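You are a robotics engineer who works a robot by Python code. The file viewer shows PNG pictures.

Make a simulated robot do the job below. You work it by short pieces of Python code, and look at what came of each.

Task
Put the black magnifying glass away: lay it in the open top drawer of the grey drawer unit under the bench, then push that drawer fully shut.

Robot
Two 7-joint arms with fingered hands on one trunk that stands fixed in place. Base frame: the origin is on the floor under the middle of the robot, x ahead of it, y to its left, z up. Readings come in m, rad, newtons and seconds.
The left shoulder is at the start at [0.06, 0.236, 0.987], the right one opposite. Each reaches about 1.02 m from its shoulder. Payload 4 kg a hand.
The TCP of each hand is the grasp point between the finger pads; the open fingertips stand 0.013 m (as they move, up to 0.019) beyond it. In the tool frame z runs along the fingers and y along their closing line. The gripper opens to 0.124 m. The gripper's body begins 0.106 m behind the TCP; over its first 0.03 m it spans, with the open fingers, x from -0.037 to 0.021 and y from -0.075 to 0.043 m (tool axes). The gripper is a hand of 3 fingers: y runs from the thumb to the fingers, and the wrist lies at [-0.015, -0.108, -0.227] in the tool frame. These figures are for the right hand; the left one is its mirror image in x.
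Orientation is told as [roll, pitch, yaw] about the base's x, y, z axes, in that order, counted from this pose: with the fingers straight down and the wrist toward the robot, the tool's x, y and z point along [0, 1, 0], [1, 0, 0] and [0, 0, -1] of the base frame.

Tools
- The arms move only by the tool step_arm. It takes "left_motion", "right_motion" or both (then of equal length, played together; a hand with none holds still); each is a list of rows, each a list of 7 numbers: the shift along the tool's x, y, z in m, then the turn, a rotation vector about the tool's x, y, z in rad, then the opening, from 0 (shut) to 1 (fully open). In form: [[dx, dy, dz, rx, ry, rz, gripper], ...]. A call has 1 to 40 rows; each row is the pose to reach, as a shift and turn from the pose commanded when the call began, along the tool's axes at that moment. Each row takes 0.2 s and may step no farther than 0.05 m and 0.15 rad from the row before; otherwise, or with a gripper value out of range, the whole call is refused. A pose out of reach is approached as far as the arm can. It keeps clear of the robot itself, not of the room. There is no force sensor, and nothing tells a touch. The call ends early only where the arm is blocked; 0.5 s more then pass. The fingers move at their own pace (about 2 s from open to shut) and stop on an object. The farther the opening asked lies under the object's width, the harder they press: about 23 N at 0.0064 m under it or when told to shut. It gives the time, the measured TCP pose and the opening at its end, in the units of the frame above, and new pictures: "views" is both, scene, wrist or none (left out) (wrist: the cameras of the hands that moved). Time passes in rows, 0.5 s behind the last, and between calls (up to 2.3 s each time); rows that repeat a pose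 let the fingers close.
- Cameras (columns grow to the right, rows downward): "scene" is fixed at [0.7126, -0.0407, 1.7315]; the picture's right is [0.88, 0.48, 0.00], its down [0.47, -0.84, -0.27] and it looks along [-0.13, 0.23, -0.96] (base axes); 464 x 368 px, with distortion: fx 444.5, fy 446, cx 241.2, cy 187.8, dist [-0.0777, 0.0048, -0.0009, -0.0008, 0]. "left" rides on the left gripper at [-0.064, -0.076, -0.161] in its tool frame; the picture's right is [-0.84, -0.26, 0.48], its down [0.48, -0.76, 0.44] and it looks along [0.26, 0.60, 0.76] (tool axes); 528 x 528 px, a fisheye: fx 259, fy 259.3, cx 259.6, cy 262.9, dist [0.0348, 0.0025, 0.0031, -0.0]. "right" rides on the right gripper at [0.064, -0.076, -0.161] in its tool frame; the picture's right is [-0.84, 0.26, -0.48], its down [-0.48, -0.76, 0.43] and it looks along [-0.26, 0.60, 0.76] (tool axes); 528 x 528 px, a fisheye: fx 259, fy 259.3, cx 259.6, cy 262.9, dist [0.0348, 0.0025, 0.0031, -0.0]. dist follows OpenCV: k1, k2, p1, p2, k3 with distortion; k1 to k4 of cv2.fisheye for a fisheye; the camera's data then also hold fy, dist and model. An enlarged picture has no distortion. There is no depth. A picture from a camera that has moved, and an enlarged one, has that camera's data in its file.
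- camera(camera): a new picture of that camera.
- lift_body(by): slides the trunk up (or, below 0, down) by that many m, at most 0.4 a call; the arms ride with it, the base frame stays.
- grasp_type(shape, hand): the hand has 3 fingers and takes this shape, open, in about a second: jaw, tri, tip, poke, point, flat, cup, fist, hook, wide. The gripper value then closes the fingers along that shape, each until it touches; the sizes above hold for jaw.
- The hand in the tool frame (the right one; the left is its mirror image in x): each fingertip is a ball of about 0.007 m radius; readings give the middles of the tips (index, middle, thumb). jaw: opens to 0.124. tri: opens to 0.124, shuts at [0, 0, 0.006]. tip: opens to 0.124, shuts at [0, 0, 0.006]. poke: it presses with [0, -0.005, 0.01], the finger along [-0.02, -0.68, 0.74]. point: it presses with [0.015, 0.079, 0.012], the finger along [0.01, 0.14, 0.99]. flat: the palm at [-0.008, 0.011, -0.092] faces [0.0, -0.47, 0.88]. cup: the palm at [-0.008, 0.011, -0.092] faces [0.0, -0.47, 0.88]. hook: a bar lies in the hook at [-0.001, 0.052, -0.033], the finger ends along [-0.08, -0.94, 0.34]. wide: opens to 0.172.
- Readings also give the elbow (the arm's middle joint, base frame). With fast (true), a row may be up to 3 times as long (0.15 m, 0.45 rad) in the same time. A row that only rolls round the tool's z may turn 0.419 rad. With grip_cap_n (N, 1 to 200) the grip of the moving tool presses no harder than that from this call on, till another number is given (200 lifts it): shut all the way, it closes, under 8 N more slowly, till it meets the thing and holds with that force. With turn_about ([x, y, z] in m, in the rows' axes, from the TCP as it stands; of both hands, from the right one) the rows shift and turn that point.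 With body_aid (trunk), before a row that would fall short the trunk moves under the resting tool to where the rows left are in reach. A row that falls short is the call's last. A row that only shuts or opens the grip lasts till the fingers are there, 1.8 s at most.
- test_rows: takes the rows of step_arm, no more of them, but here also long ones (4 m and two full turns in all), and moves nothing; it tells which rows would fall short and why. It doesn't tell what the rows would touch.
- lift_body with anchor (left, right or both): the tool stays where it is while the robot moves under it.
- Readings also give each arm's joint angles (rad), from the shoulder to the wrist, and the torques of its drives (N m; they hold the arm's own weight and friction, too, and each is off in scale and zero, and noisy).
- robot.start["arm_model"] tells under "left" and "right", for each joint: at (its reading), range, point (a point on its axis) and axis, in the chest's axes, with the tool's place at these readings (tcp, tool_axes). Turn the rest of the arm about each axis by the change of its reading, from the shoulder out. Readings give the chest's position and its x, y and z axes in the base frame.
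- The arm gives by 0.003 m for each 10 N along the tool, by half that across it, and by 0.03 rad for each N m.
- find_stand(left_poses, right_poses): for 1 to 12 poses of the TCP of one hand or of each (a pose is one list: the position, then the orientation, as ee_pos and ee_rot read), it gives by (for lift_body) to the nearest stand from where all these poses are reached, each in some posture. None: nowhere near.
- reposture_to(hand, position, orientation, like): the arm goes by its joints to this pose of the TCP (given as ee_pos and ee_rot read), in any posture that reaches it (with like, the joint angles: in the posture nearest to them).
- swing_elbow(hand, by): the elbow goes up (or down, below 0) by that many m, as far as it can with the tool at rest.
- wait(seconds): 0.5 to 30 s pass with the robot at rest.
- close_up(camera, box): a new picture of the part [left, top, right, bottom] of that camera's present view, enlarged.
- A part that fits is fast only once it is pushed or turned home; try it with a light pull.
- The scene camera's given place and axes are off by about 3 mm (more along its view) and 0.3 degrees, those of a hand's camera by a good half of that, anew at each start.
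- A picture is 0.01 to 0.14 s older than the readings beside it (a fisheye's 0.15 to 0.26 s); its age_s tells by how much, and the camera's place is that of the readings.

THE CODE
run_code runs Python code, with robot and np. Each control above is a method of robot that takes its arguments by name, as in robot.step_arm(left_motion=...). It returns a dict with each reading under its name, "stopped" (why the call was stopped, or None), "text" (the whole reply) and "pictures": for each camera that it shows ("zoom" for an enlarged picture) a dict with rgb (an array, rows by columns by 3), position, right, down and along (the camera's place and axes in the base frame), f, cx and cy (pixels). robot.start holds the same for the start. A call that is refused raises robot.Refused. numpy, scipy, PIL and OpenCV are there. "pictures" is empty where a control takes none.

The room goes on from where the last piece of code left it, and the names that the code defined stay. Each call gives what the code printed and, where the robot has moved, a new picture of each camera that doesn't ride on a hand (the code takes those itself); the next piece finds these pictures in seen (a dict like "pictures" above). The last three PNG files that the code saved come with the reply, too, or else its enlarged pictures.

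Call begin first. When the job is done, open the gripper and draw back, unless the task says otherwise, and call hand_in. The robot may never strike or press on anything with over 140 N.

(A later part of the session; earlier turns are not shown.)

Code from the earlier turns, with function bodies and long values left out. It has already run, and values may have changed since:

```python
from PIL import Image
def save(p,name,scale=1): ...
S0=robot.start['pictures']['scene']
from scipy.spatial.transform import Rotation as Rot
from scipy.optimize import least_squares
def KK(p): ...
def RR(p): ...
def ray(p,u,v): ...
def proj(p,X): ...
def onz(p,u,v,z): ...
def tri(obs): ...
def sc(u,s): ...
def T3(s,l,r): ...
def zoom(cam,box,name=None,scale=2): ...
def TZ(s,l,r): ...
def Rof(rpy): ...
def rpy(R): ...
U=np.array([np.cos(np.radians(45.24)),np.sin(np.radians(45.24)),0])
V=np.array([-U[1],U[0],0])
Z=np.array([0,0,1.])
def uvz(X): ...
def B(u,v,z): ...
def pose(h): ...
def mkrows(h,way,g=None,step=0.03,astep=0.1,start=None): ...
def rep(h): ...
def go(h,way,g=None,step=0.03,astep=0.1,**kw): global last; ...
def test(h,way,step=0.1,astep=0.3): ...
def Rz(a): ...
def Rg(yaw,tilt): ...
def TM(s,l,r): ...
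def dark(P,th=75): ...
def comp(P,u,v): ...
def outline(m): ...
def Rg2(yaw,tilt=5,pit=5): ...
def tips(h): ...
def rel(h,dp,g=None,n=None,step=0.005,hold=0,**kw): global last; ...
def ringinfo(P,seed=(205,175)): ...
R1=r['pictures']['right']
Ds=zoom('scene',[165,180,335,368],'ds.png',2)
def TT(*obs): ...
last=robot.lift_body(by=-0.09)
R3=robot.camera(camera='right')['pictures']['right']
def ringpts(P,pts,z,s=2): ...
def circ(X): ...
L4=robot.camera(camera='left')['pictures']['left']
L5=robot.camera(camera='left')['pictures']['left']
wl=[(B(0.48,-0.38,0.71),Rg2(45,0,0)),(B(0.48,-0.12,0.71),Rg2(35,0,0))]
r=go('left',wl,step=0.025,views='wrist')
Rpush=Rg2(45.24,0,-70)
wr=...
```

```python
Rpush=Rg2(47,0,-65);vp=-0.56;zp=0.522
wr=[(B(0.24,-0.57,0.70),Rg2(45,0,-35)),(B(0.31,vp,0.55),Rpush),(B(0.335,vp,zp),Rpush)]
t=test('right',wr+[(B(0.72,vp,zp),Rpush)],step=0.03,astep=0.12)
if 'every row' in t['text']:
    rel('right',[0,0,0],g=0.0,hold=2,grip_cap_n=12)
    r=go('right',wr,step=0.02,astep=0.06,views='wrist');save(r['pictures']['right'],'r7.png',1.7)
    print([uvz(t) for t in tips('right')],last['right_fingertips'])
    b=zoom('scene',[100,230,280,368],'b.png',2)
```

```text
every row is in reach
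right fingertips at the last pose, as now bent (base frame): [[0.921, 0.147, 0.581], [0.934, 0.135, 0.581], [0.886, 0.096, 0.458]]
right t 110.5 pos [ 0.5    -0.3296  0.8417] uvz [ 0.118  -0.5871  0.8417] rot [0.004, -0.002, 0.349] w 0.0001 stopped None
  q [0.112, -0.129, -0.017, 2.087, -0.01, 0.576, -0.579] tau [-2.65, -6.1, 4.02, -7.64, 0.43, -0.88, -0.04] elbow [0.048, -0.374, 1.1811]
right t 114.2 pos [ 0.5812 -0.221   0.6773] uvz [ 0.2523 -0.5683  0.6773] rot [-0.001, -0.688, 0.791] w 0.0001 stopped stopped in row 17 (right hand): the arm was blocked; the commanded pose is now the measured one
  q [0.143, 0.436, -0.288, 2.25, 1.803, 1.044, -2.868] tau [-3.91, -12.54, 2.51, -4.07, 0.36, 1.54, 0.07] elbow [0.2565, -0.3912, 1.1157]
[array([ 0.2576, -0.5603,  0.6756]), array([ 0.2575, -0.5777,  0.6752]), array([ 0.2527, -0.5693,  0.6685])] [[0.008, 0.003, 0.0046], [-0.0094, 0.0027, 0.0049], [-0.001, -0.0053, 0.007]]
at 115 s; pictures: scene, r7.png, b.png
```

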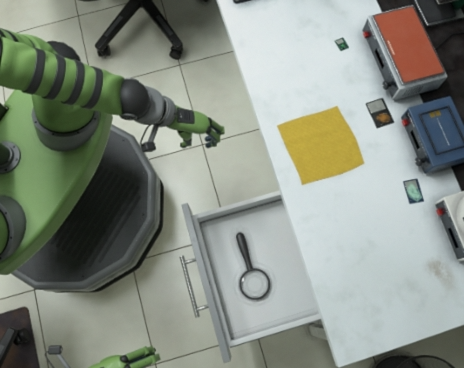

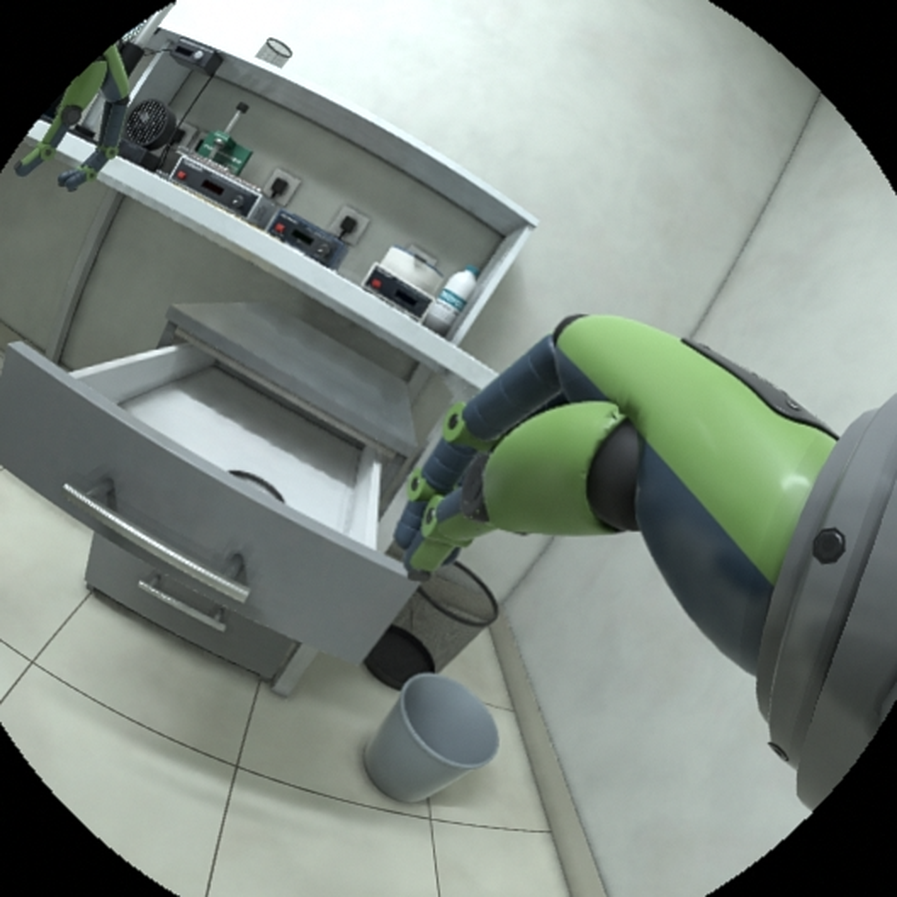

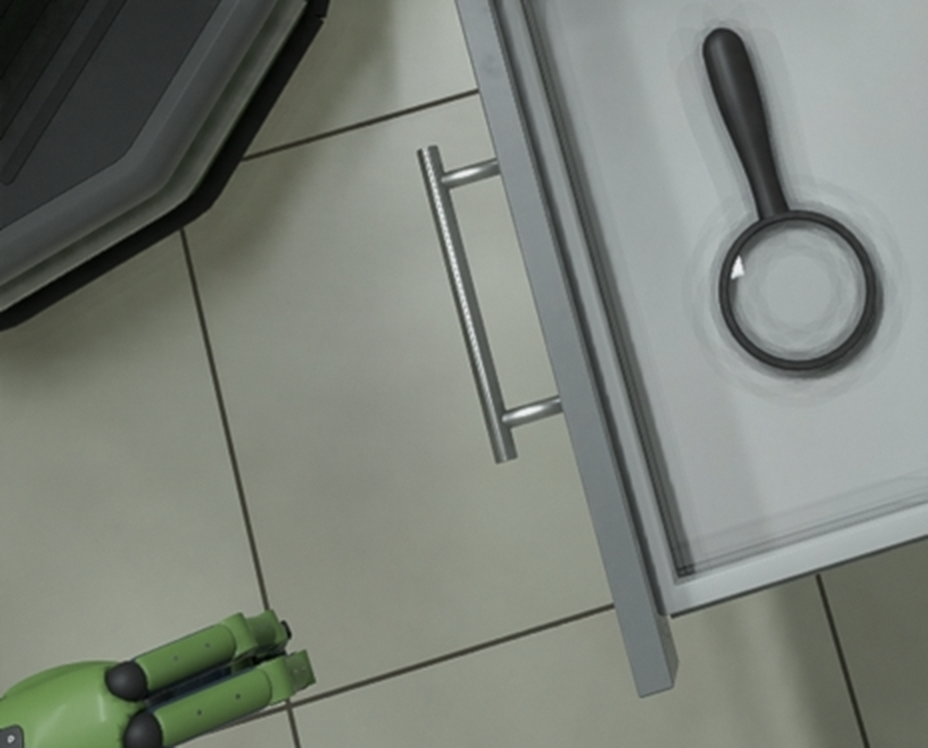

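```python
print(last['text'])
print('chair wheel',uvz(onz(R3,sc(315,1.7),sc(808,1.7),0.03)),onz(R3,sc(315,1.7),sc(808,1.7),0.03))
print('chair hub',onz(L4,sc(880,1.7),sc(295,1.7),0.1))
for z in (0.5,0.7,0.9): print(z,'armrest',onz(R1,sc(350,1.7),sc(850,1.7),z),onz(L4,sc(738,1.7),sc(22,1.7),z))
L7=robot.camera(camera='left')['pictures']['left'];save(L7,'l7.png',1.7)
test('right',wr[1:]+[(B(0.72,vp,zp),Rpush)],step=0.03,astep=0.12)
```

```text
t: 114.2
left_ee_pos: [0.4245, 0.2565, 0.7102]
left_ee_rot: [0.0, 0.003, 0.613]
left_width: 0.0447
left_shape: jaw
left_fingertips: [[-0.0083, 0.0289, 0.0054], [0.0088, 0.0288, 0.0051], [0.0013, -0.0301, 0.0075]]
left_joint angles: [-1.676, 0.796, -1.758, 2.557, 0.487, 0.169, 0.155]
left_joint torques: [-2.36, -4.86, -2.07, -5.99, 0.06, -0.72, 0.15]
left_elbow: [0.0673, 0.0715, 1.1676]
right_ee_pos: [0.5812, -0.221, 0.6773]
right_ee_rot: [-0.001, -0.688, 0.791]
right_width: 0.0001
right_shape: jaw
right_fingertips: [[0.008, 0.003, 0.0046], [-0.0094, 0.0027, 0.0049], [-0.001, -0.0053, 0.007]]
right_joint angles: [0.143, 0.436, -0.288, 2.25, 1.803, 1.044, -2.868]
right_joint torques: [-3.91, -12.54, 2.51, -4.07, 0.36, 1.54, 0.07]
right_elbow: [0.2565, -0.3912, 1.1157]
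right joints allow a turn about the tool's z of: [1.047, -3.316]
trunk travel left (down, up): [-0.17, 0.42]
chest position: [0.0005, -0.0007, 0.8069]
chest axes: [[1.0, 0.0, -0.0014], [0.0, 1.0, 0.0004], [0.0014, -0.0004, 1.0]]
stopped in row 17 (right hand): the arm was blocked; the commanded pose is now the measured one
chair wheel [-0.2472 -0.6904  0.03  ] [ 0.3161 -0.6617  0.03  ]
chair hub [ 0.0378 -0.7899  0.1   ]
0.5 armrest [ 0.3182 -0.6359  0.5   ] [ 0.2108 -1.7026  0.5   ]
0.7 armrest [ 0.3441 -0.5356  0.7   ] [ 0.4639 -0.5293  0.7   ]
0.9 armrest [ 0.37   -0.4354  0.9   ] [0.717 0.644 0.9  ]
every row is in reach
right fingertips at the last pose, as now bent (base frame): [[0.904, 0.125, 0.523], [0.916, 0.113, 0.523], [0.909, 0.118, 0.515]]
at 117 s; pictures: scene, l7.png
```

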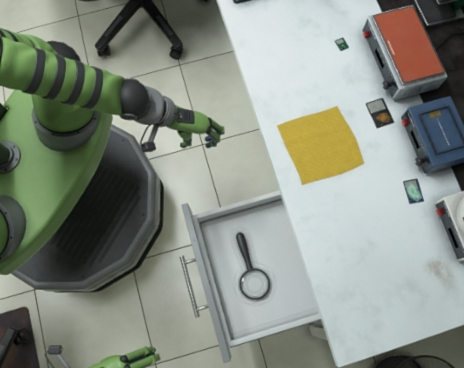

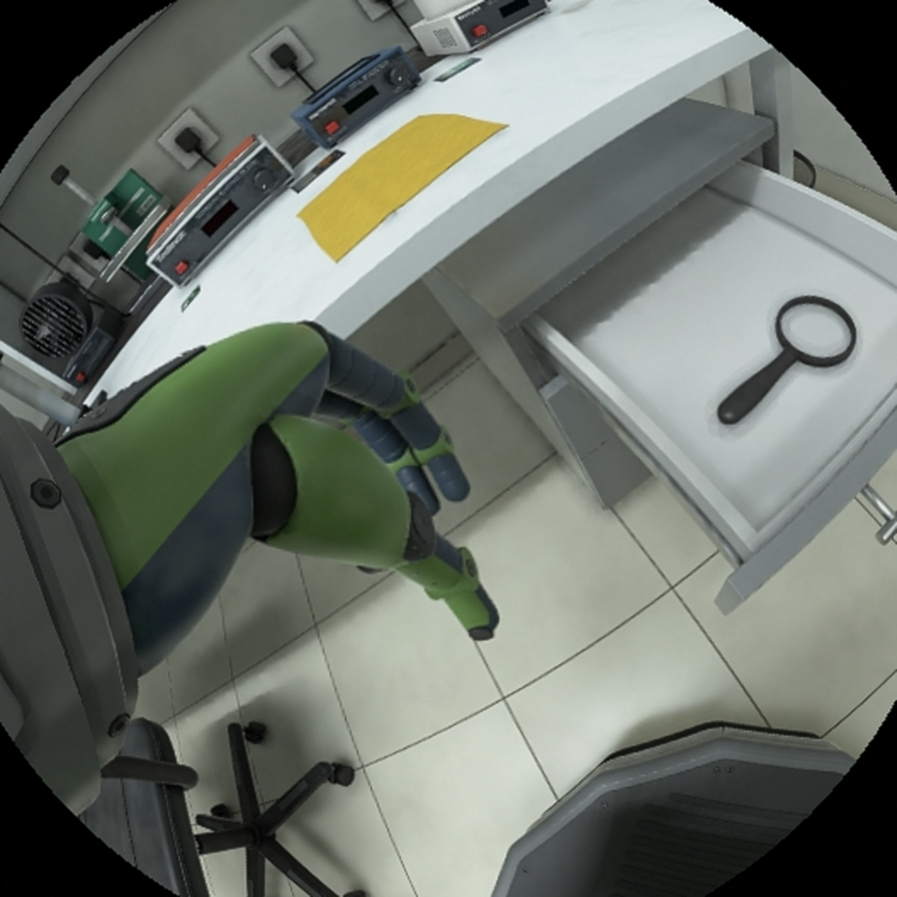

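```python
AM=robot.start['arm_model']
def fk(h,q,chest=None):
    m=AM[h];Rm=np.eye(3);t=np.zeros(3);pts=[]
    for i in range(7):
        ax=np.array(m['axis'][i]);ax/=np.linalg.norm(ax);p=np.array(m['point'][i])
        pts.append(Rm@p+t)
        Ri=Rot.from_rotvec(ax*(q[i]-m['at'][i])).as_matrix()
        t=Rm@(p-Ri@p)+t;Rm=Rm@Ri
    c=np.array(last['chest position'] if chest is None else chest)
    return Rm@np.array(m['tcp'])+t+c,Rm@np.array(m['tool_axes']).T,np.array(pts)+c
def ik(h,p,R,q0,w=0.02):
    lo,hi=np.array(AM[h]['range']).T
    def f(q):
        P,Q,_=fk(h,q);return np.r_[(P-p)*5,Rot.from_matrix(Q.T@R).as_rotvec(),w*(q-q0)]
    s=least_squares(f,np.clip(q0,lo+1e-3,hi-1e-3),bounds=(lo,hi));return s.x,np.linalg.norm(s.fun[:6])
q=np.array(last['right_joint angles']);print(fk('right',q)[0],last['right_ee_pos'])
path=[(B(0.28,vp,0.62),Rg2(46,0,-50)),(B(0.31,vp,0.55),Rpush)]+[(B(u,vp,zp),Rpush) for u in (0.335,0.4,0.5,0.6,0.7)]
for nm,qq in (('now',q.copy()),('flip',q+np.array([0,0,0,0,-np.pi,-2*q[5],np.pi]))):
    print(nm)
    for p,R in path:
        qq,e=ik('right',p,R,qq);print(qq.round(2),round(e,4),'elbow',fk('right',qq)[2][3].round(2))
qf=q+np.array([0,0,0,0,-np.pi,-2*q[5],np.pi])
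print([uvz(fk('right',q+(qf-q)*t)[0]).round(2) for t in np.linspace(0,1,9)])
```

```text
[ 0.5792 -0.2218  0.6803] [0.5812, -0.221, 0.6773]
now
[-0.04  0.79 -0.56  2.19  1.99  1.52 -3.  ] 0.0019 elbow [ 0.36 -0.33  1.05]
[-0.07  1.22 -0.65  1.97  2.21  2.01 -3.  ] 0.0082 elbow [ 0.44 -0.27  0.91]
[-0.07  1.3  -0.61  1.88  2.26  1.98 -3.  ] 0.0 elbow [ 0.45 -0.26  0.88]
[-0.12  1.31 -0.55  1.78  2.34  1.85 -2.95] 0.0001 elbow [ 0.45 -0.24  0.88]
[-0.17  1.37 -0.47  1.56  2.44  1.65 -2.88] 0.0001 elbow [ 0.45 -0.2   0.87]
[-0.21  1.48 -0.41  1.25  2.5   1.43 -2.8 ] 0.0002 elbow [ 0.45 -0.17  0.83]
[-0.2   1.68 -0.39  0.75  2.52  1.14 -2.66] 0.0007 elbow [ 0.44 -0.15  0.75]
flip
[ 0.25  0.7  -0.22  2.19 -1.24 -1.31  0.05] 0.0003 elbow [ 0.33 -0.41  1.04]
[ 0.38  1.05 -0.13  1.97 -1.28 -1.59 -0.08] 0.0003 elbow [ 0.4  -0.42  0.91]
[ 0.37  1.14 -0.11  1.88 -1.25 -1.57 -0.09] 0.0 elbow [ 0.41 -0.41  0.88]
[ 0.3   1.19 -0.05  1.78 -1.16 -1.49 -0.06] 0.0001 elbow [ 0.42 -0.38  0.87]
[ 0.2   1.29  0.02  1.56 -1.06 -1.35  0.01] 0.0001 elbow [ 0.44 -0.33  0.85]
[ 0.09  1.43  0.07  1.25 -1.01 -1.2   0.12] 0.0002 elbow [ 0.46 -0.27  0.81]
[-0.03  1.65  0.08  0.75 -1.03 -1.    0.33] 0.0008 elbow [ 0.45 -0.2   0.74]
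[array([ 0.25, -0.57,  0.68]), array([ 0.19, -0.52,  0.61]), array([ 0.12, -0.52,  0.56]), array([ 0.07, -0.56,  0.54]), array([ 0.05, -0.62,  0.54]), array([ 0.08, -0.67,  0.56]), array([ 0.14, -0.69,  0.6 ]), array([ 0.21, -0.66,  0.64]), array([ 0.25, -0.57,  0.68])]
at 117 s; pictures: none, as the robot has not moved
```

```python
def repo(h,qt):
    global last
    p,R,_=fk(h,np.array(qt))
    q0=np.array(last[h+'_joint angles'])
    print('path',[uvz(fk(h,q0+(np.array(qt)-q0)*t)[0]).round(2).tolist() for t in np.linspace(0,1,5)])
    last=robot.reposture_to(hand=h,position=[*map(float,p)],orientation=[*map(float,rpy(R))],like=[*map(float,qt)]);rep(h)
qa=[0.05,0.33,-0.288,2.15,1.803,0.2,-2.80];qb=[0.05,0.33,-0.288,2.15,-1.3,-0.2,0.30]
print(uvz(fk('right',qa)[0]),uvz(fk('right',qb)[0]))
try:
    repo('right',qa)
    if last['stopped'] is None: repo('right',qb)
except robot.Refused as e: print('refused',e)
```

```text
[ 0.1583 -0.6719  0.6419] [ 0.1584 -0.6738  0.6424]
path [[0.25, -0.57, 0.68], [0.24, -0.59, 0.66], [0.22, -0.62, 0.65], [0.19, -0.65, 0.64], [0.16, -0.67, 0.64]]
right t 121.3 pos [ 0.5892 -0.3605  0.6416] uvz [ 0.1589 -0.6722  0.6416] rot [-0.254, -0.056, 0.566] w 0.0001 stopped None
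  q [0.021, 0.325, -0.323, 2.152, 1.765, 0.211, -2.756] tau [-4.9, -11.7, 2.52, -5.75, 0.23, 0.74, -0.02] elbow [0.2218, -0.3752, 1.1433]
path [[0.16, -0.67, 0.64], [0.12, -0.66, 0.63], [0.11, -0.68, 0.63], [0.13, -0.7, 0.64], [0.16, -0.67, 0.64]]
right t 126.7 pos [ 0.5895 -0.3632  0.6418] uvz [ 0.1572 -0.6743  0.6418] rot [-0.266, -0.059, 0.566] w 0.0001 stopped None
  q [0.096, 0.318, -0.236, 2.155, -1.295, -0.182, 0.286] tau [-4.24, -11.99, 3.58, -5.83, 0.07, -0.74, 0.05] elbow [0.2191, -0.382, 1.144]
at 127 s; pictures: scene
```

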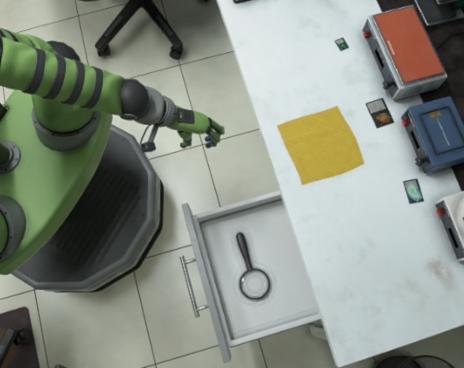

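```python
qt,e=ik('right',B(0.29,vp,0.58),Rpush,np.array([0.33,0.95,-0.15,2.05,-1.28,-1.55,-0.05]));print(qt,e)
try:
    repo('right',qt)
except robot.Refused as ex: print('refused',ex)
t=test('right',[(B(0.34,vp,zp),Rpush),(B(0.72,vp,zp),Rpush)],step=0.03,astep=0.12)
if last['stopped'] is None and 'every row' in t['text']:
    r=go('right',[(B(0.32,vp,zp+0.01),Rpush),(B(0.35,vp,zp),Rpush)],step=0.012,astep=0.05,views='wrist');save(r['pictures']['right'],'r7.png',1.7)
    print([uvz(t) for t in tips('right')],last['right_fingertips'])
    b=zoom('scene',[130,240,280,368],'b.png',2)
```

```text
[ 0.375   0.9684 -0.1559  2.0409 -1.2949 -1.606  -0.0682] 4.0391704498358014e-05
path [[0.16, -0.67, 0.64], [0.22, -0.64, 0.6], [0.26, -0.61, 0.58], [0.29, -0.58, 0.57], [0.29, -0.56, 0.58]]
right t 131.5 pos [ 0.602  -0.1882  0.5796] uvz [ 0.2903 -0.56    0.5796] rot [0.005, -1.134, 0.814] w 0.0001 stopped None
  q [0.393, 0.956, -0.136, 2.051, -1.306, -1.592, -0.073] tau [-5.78, -16.25, 3.32, -2.01, -0.15, -1.62, 0.13] elbow [0.3786, -0.4328, 0.9448]
every row is in reach
right fingertips at the last pose, as now bent (base frame): [[0.902, 0.127, 0.523], [0.915, 0.115, 0.523], [0.908, 0.12, 0.515]]
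right t 133.7 pos [ 0.6442 -0.1458  0.522 ] uvz [ 0.3501 -0.5601  0.522 ] rot [0.007, -1.133, 0.814] w 0.0001 stopped None
  q [0.361, 1.138, -0.08, 1.871, -1.236, -1.545, -0.084] tau [-6.56, -16.83, 4.78, -2.04, -0.07, -1.41, 0.02] elbow [0.4135, -0.4069, 0.8853]
[array([ 0.3553, -0.5519,  0.5228]), array([ 0.3559, -0.5693,  0.5223]), array([ 0.3542, -0.5609,  0.5142])] [[0.008, 0.003, 0.0046], [-0.0094, 0.0027, 0.0049], [-0.001, -0.0053, 0.007]]
at 134 s; pictures: scene, r7.png, b.png
```

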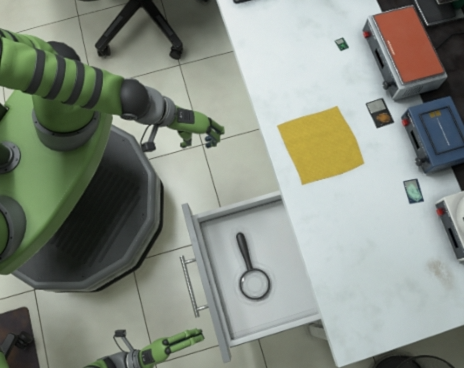

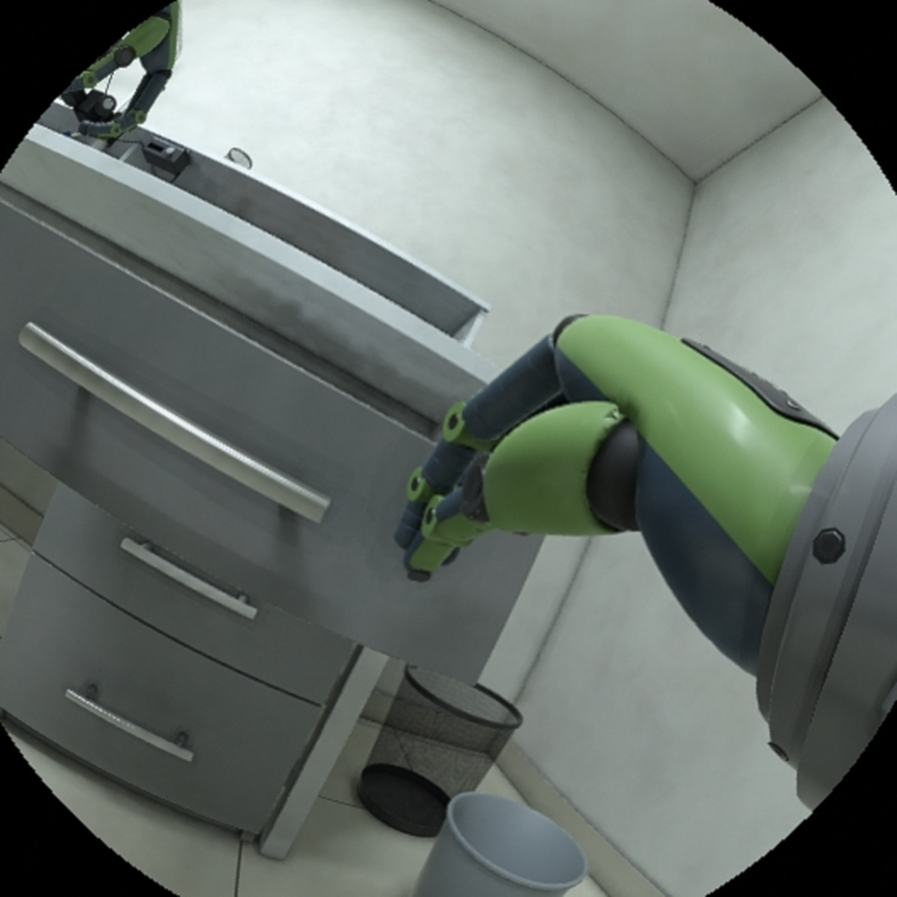

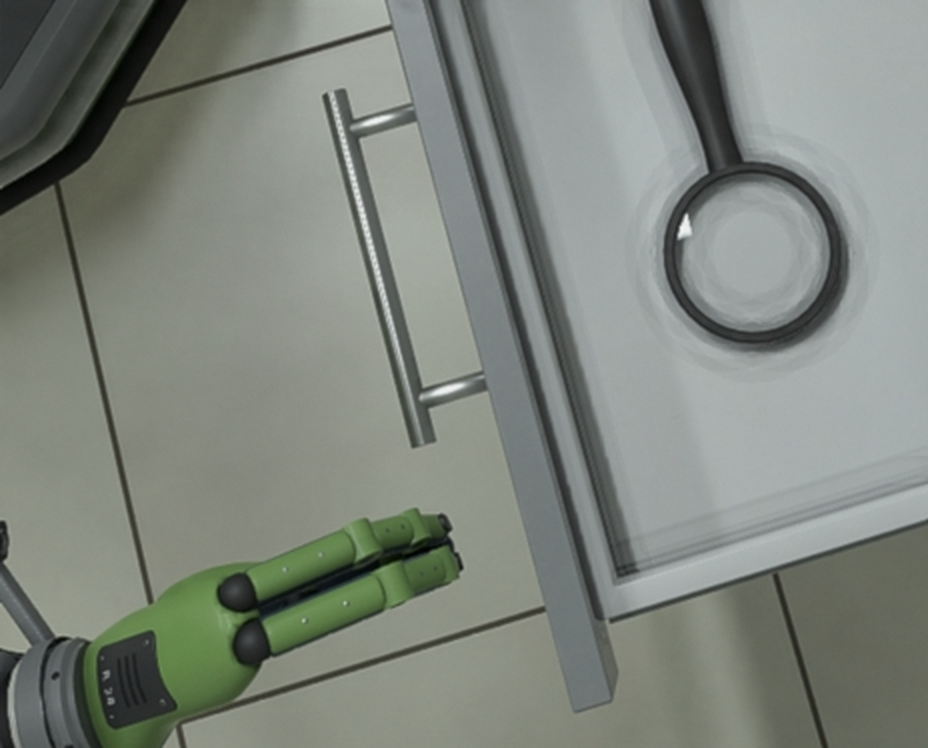

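```python
rel('right',0.14*U,step=0.005)
print(last['right_fingertips'])
b=zoom('scene',[165,180,335,368],'b.png',2)
L8=robot.camera(camera='left')['pictures']['left'];save(L8,'l8.png',1.7)
```

```text
right t 142.2 pos [ 0.7427 -0.0473  0.5234] uvz [ 0.4894 -0.5607  0.5234] rot [0.007, -1.133, 0.81] w 0.0001 stopped None
  q [0.222, 1.265, 0.035, 1.6, -1.084, -1.356, -0.007] tau [-8.17, -19.15, 8.39, -4.39, 0.5, -1.65, 0.04] elbow [0.4415, -0.344, 0.8544]
[[0.008, 0.003, 0.0046], [-0.0089, 0.0015, 0.004], [-0.0002, -0.0048, 0.0063]]
at 143 s; pictures: scene, b.png, l8.png
```

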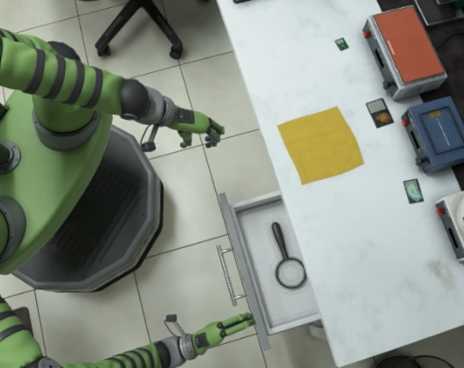

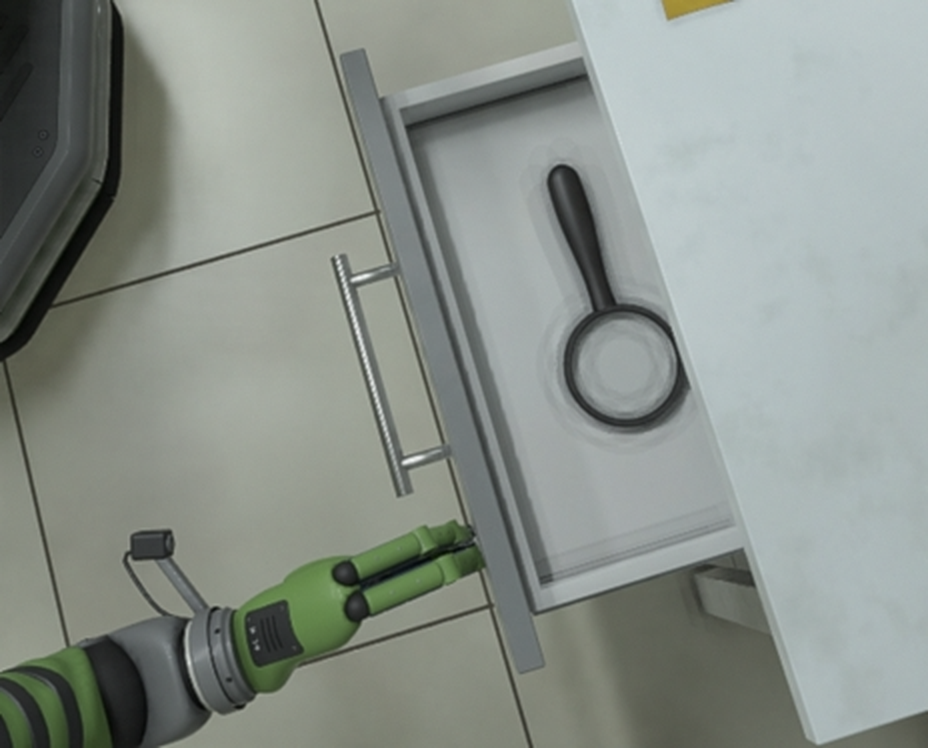

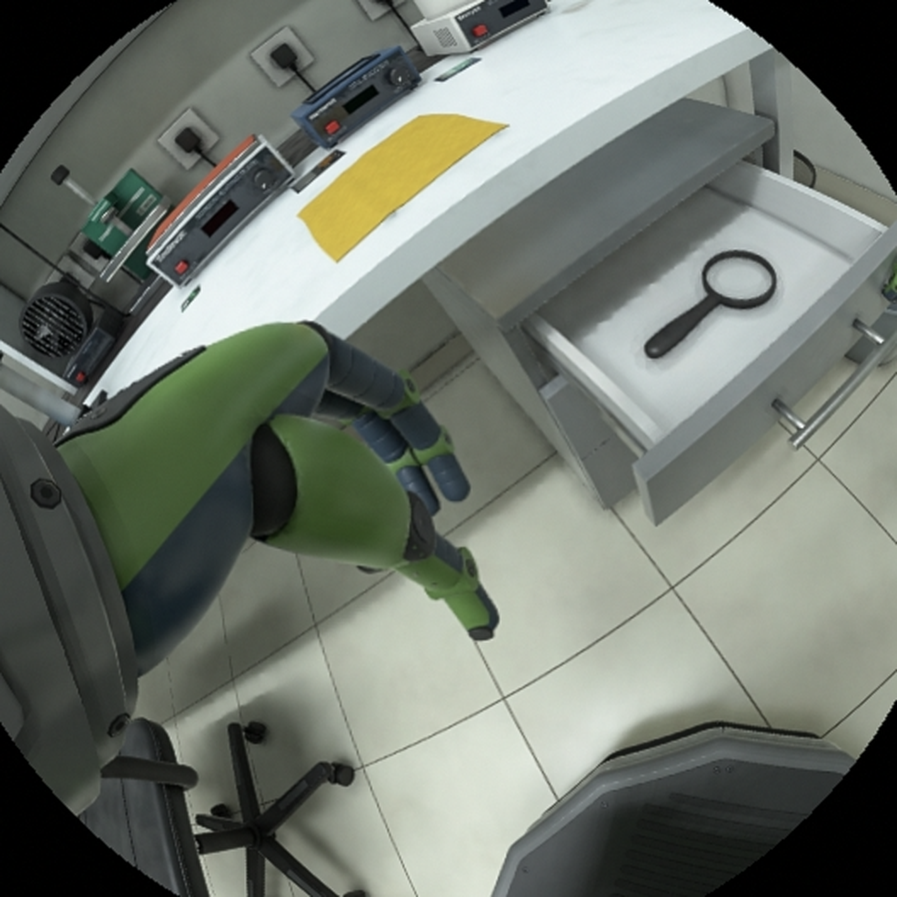

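```python
print('front L top outer now',uvz(onz(b,sc(341,2),sc(56,2),0.579)),'was',uvz(onz(Ds,sc(194,2),sc(97,2),0.579)))
rel('right',0.175*U,step=0.006)
print(last['right_fingertips'])
g1=zoom('left',[270,150,400,280],'g1.png',2)
R8=robot.camera(camera='right')['pictures']['right'];save(R8,'r8.png',1.7)
```

```text
front L top outer now [ 0.5005 -0.2272  0.579 ] was [ 0.3969 -0.2269  0.579 ]
right t 151.1 pos [0.8645 0.0771 0.5226] uvz [ 0.6635 -0.5596  0.5226] rot [0.008, -1.133, 0.811] w 0.0001 stopped None
  q [0.031, 1.538, 0.106, 1.0, -1.021, -1.075, 0.208] tau [-9.92, -20.08, 7.85, -5.45, 0.02, -1.33, 0.09] elbow [0.4583, -0.2364, 0.7811]
[[0.0079, 0.0018, 0.0049], [-0.0089, 0.0015, 0.004], [-0.0002, -0.0048, 0.0063]]
at 152 s; pictures: scene, g1.png, r8.png
```

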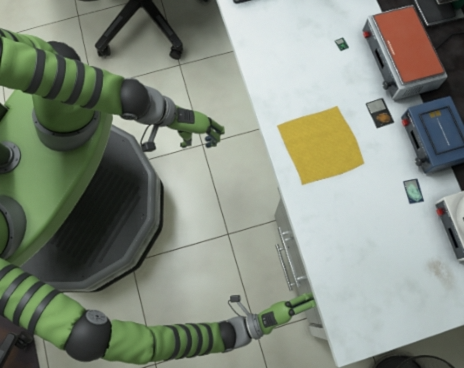

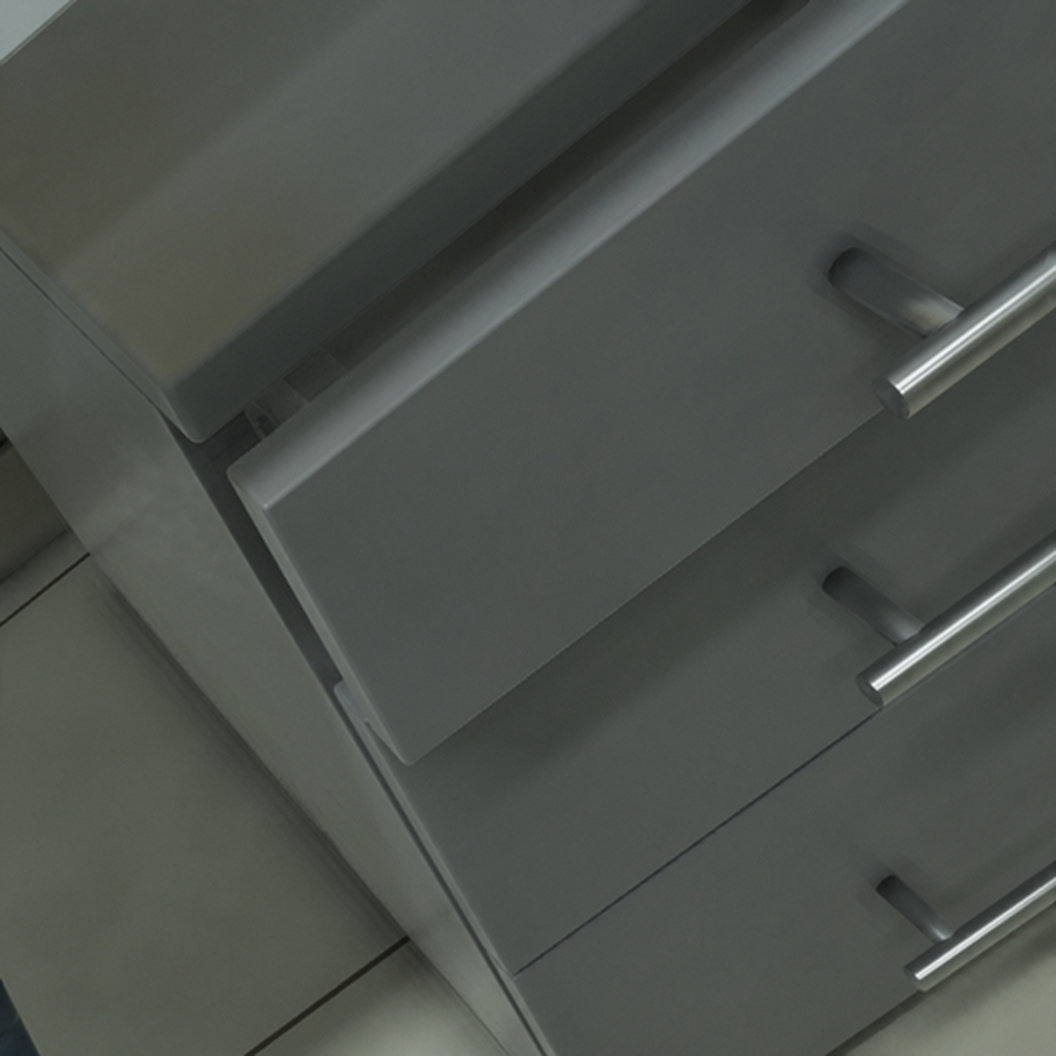

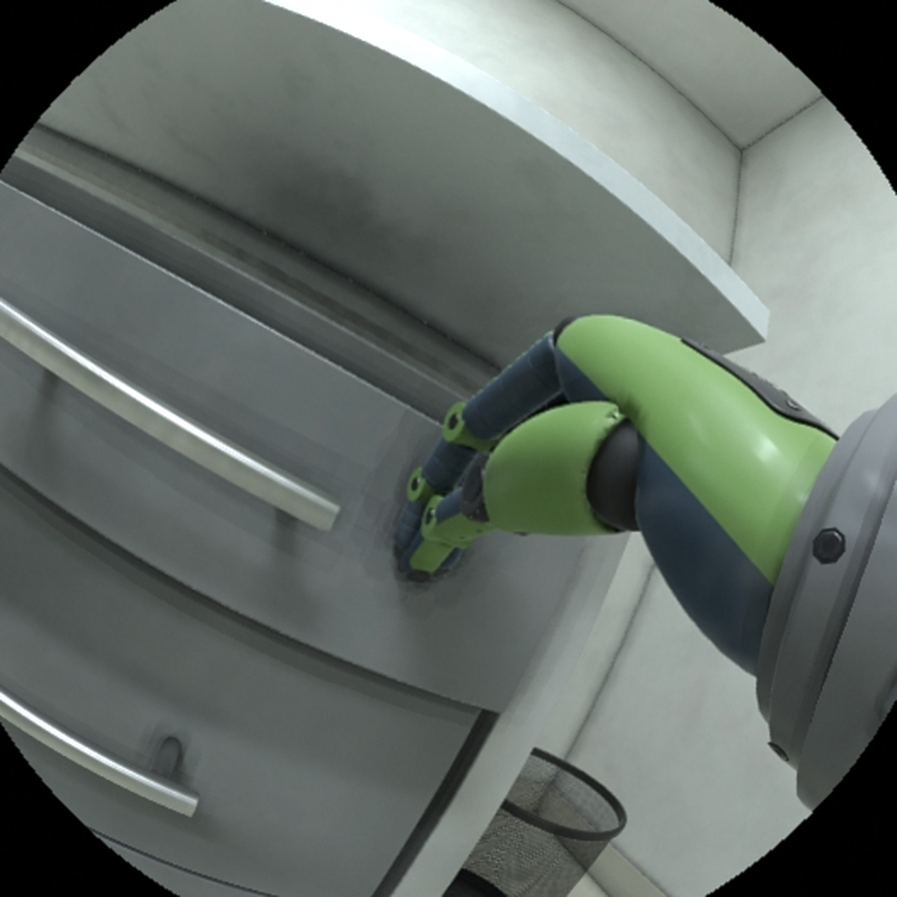

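```python
def onv(P,u,v,v0,s=2):
    o,dd=ray(P,sc(u,s),sc(v,s));return uvz(o+dd*(v0-o@V)/(dd@V))
print('top panel bottom corner',onv(g1,410,766,-0.224),'top corner',onv(g1,267,507,-0.224),'lower panel corner',onv(g1,365,721,-0.224),onv(g1,515,974,-0.224))
rel('right',0.02*U,step=0.003)
for i in range(3):
    rel('right',0.003*U,step=0.0015,hold=1);print('   ',last['right_fingertips'])
    if last['right_joint torques'][3]<-8: break
g2=zoom('left',[270,150,400,280],'g2.png',2)
```

```text
top panel bottom corner [ 0.6611 -0.224   0.4776] top corner [ 0.6617 -0.224   0.587 ] lower panel corner [ 0.6842 -0.224   0.4736] [ 0.6742 -0.224   0.3244]
right t 155.4 pos [0.8803 0.0924 0.5236] uvz [ 0.6855 -0.56    0.5236] rot [0.005, -1.131, 0.814] w 0.0001 stopped None
  q [0.003, 1.587, 0.106, 0.89, -1.031, -1.033, 0.257] tau [-8.19, -20.68, 6.1, -6.08, 0.4, -1.44, 0.11] elbow [0.4571, -0.2186, 0.764]
right t 156.3 pos [0.8788 0.0933 0.5237] uvz [ 0.685  -0.5583  0.5237] rot [0.003, -1.134, 0.814] w 0.0001 stopped None
  q [0.003, 1.592, 0.106, 0.88, -1.031, -1.033, 0.258] tau [-9.27, -20.91, 6.74, -6.58, 0.63, -0.71, -0.02] elbow [0.4567, -0.2146, 0.7627]
    [[0.0066, 0.0021, 0.0055], [-0.0096, 0.0018, 0.0039], [-0.0002, -0.0048, 0.0063]]
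right t 157.5 pos [0.8793 0.0936 0.524 ] uvz [ 0.6856 -0.5585  0.524 ] rot [0.002, -1.139, 0.816] w 0.0001 stopped None
  q [0.003, 1.597, 0.106, 0.871, -1.031, -1.035, 0.262] tau [-10.18, -20.71, 7.15, -6.58, 1.09, 0.6, -0.29] elbow [0.4527, -0.2132, 0.7605]
    [[0.0077, 0.0007, 0.0037], [-0.009, 0.0003, 0.0039], [-0.0002, -0.0048, 0.0063]]
right t 158.5 pos [0.8802 0.0949 0.5245] uvz [ 0.6872 -0.5582  0.5245] rot [0.002, -1.143, 0.816] w 0.0001 stopped None
  q [0.002, 1.6, 0.108, 0.864, -1.031, -1.035, 0.264] tau [-10.96, -21.18, 7.86, -8.29, 1.66, 1.23, -0.42] elbow [0.4567, -0.2159, 0.7611]
    [[0.0067, 0.0005, 0.0039], [-0.0086, -0.0001, 0.0031], [-0.0012, -0.006, 0.0076]]
at 159 s; pictures: scene, g2.png
```

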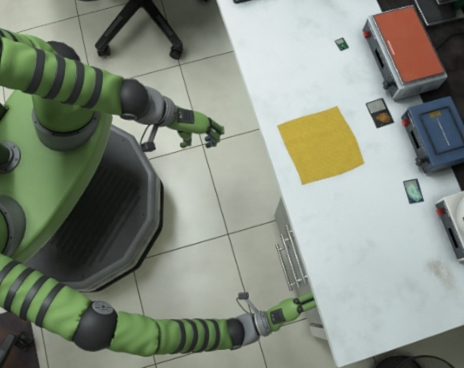

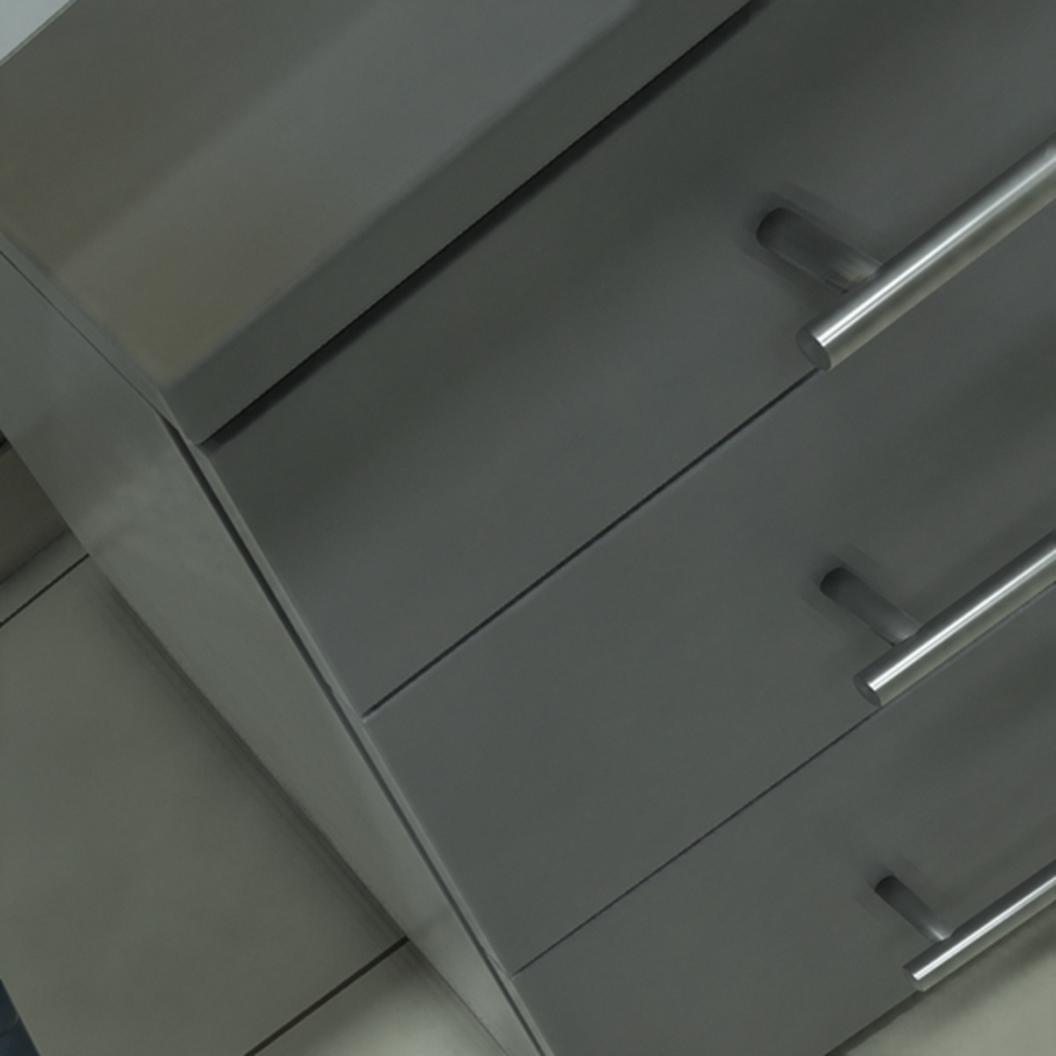

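```python
rel('right',-0.02*U,step=0.004)
rel('right',-0.2*U+0.04*Z,step=0.015)
rel('right',[0,0,0],g=1.0,hold=2,grip_cap_n=200)
rel('left',[0,0,0],g=1.0,hold=2,grip_cap_n=200)
last=robot.wait(seconds=3)
g3=zoom('left',[270,150,400,280],'g3.png',2)
R9=robot.camera(camera='right')['pictures']['right'];save(R9,'r9.png',1.7)
S9=robot.camera(camera='scene')['pictures']['scene']
Image.fromarray(np.hstack([S0['rgb'],S9['rgb']]).astype(np.uint8)).resize((1856,736),Image.LANCZOS).save('cmp.png')
```

```text
right t 160.0 pos [0.8713 0.0842 0.5229] uvz [ 0.6733 -0.5594  0.5229] rot [0.005, -1.129, 0.815] w 0.0001 stopped None
  q [0.017, 1.56, 0.105, 0.949, -1.025, -1.056, 0.229] tau [-7.8, -21.25, 5.33, -5.37, 0.18, -1.6, 0.1] elbow [0.4581, -0.227, 0.7717]
right t 163.3 pos [ 0.7298 -0.0564  0.5624] uvz [ 0.4738 -0.5579  0.5624] rot [0.005, -1.132, 0.816] w 0.0001 stopped None
  q [0.215, 1.159, 0.031, 1.71, -1.073, -1.36, -0.012] tau [-6.63, -18.62, 5.94, -3.17, -0.16, -1.61, 0.14] elbow [0.4297, -0.3519, 0.8954]
right t 165.3 pos [ 0.7299 -0.0565  0.5624] uvz [ 0.4738 -0.5581  0.5624] rot [0.004, -1.131, 0.816] w 0.1228 stopped None
  q [0.215, 1.159, 0.031, 1.71, -1.073, -1.36, -0.01] tau [-6.99, -18.23, 6.23, -3.27, -0.05, -1.52, 0.07] elbow [0.4297, -0.3519, 0.8954]
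left t 170.9 pos [0.4245 0.2565 0.7103] uvz [ 0.481  -0.1208  0.7103] rot [0.0, 0.003, 0.613] w 0.1182 stopped None
  q [-1.679, 0.798, -1.761, 2.557, 0.485, 0.171, 0.155] tau [-2.43, -5.27, -1.9, -5.75, 0.08, -0.78, 0.14] elbow [0.0675, 0.0684, 1.1719]
at 174 s; pictures: scene, g3.png, r9.png, cmp.png
```

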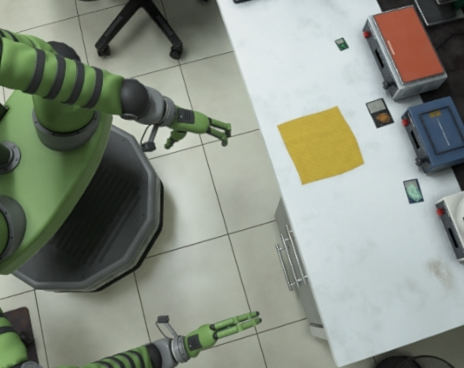

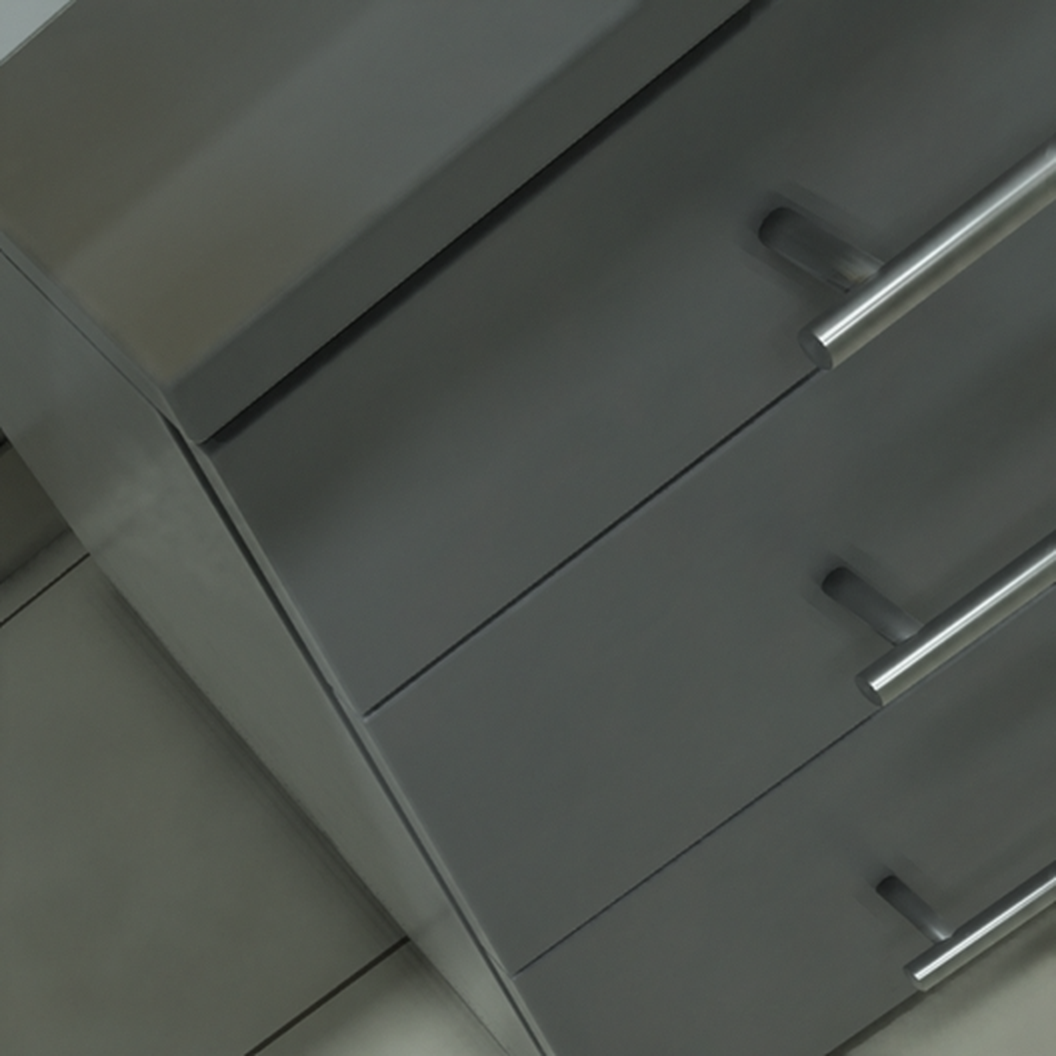

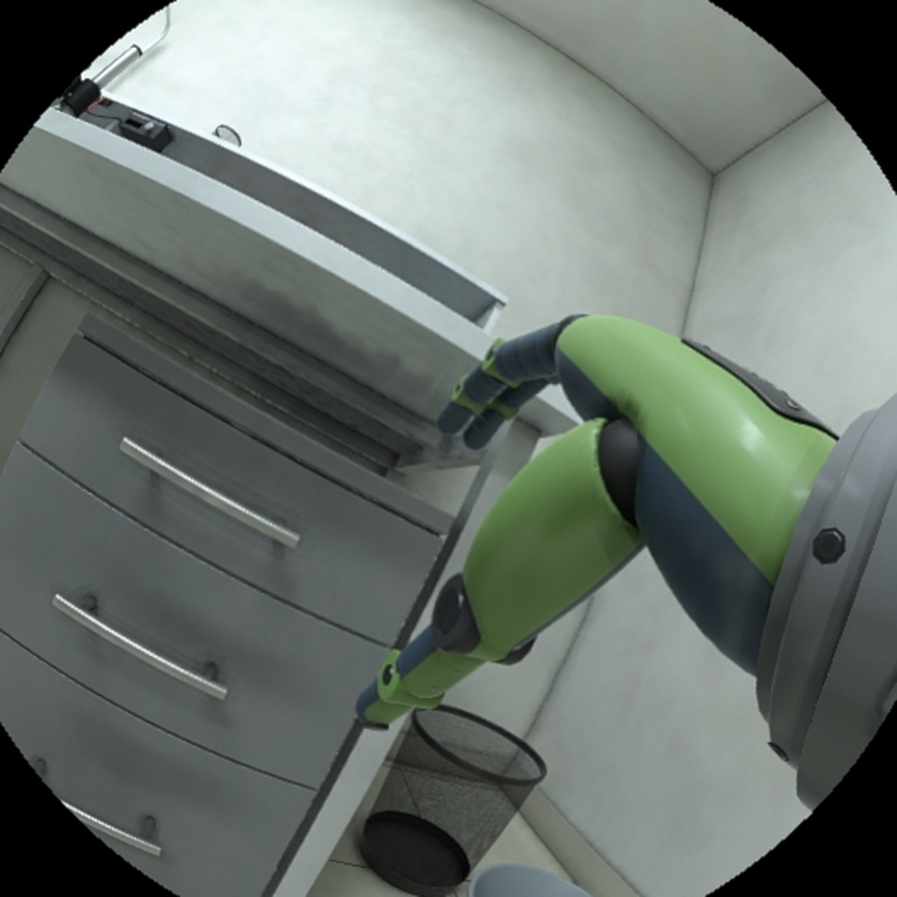

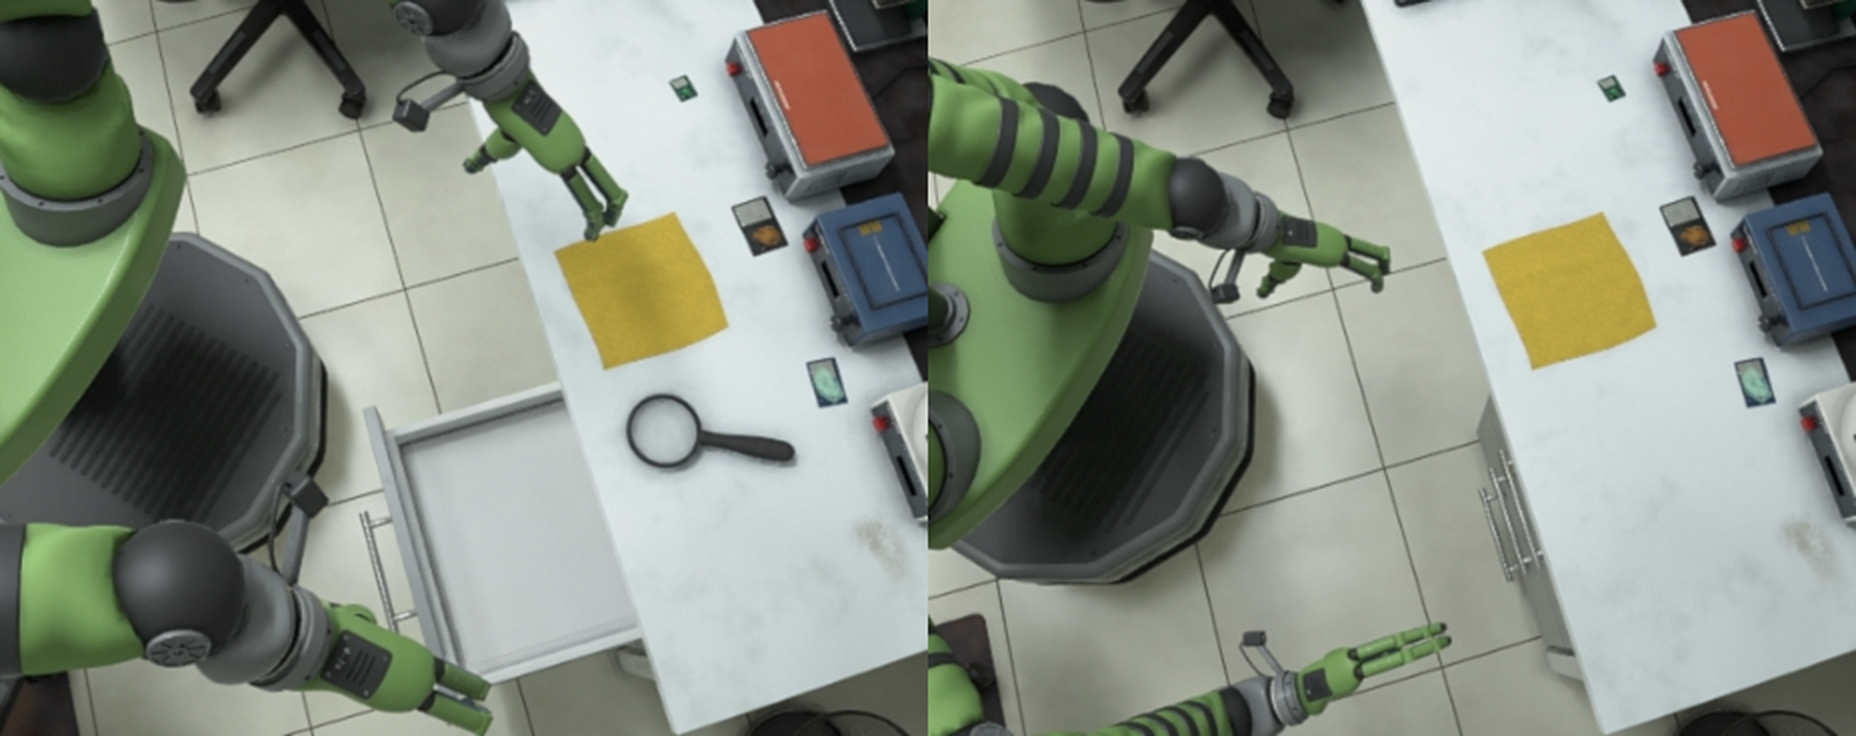

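Request:
hand_in()

```text
Handed in.
```

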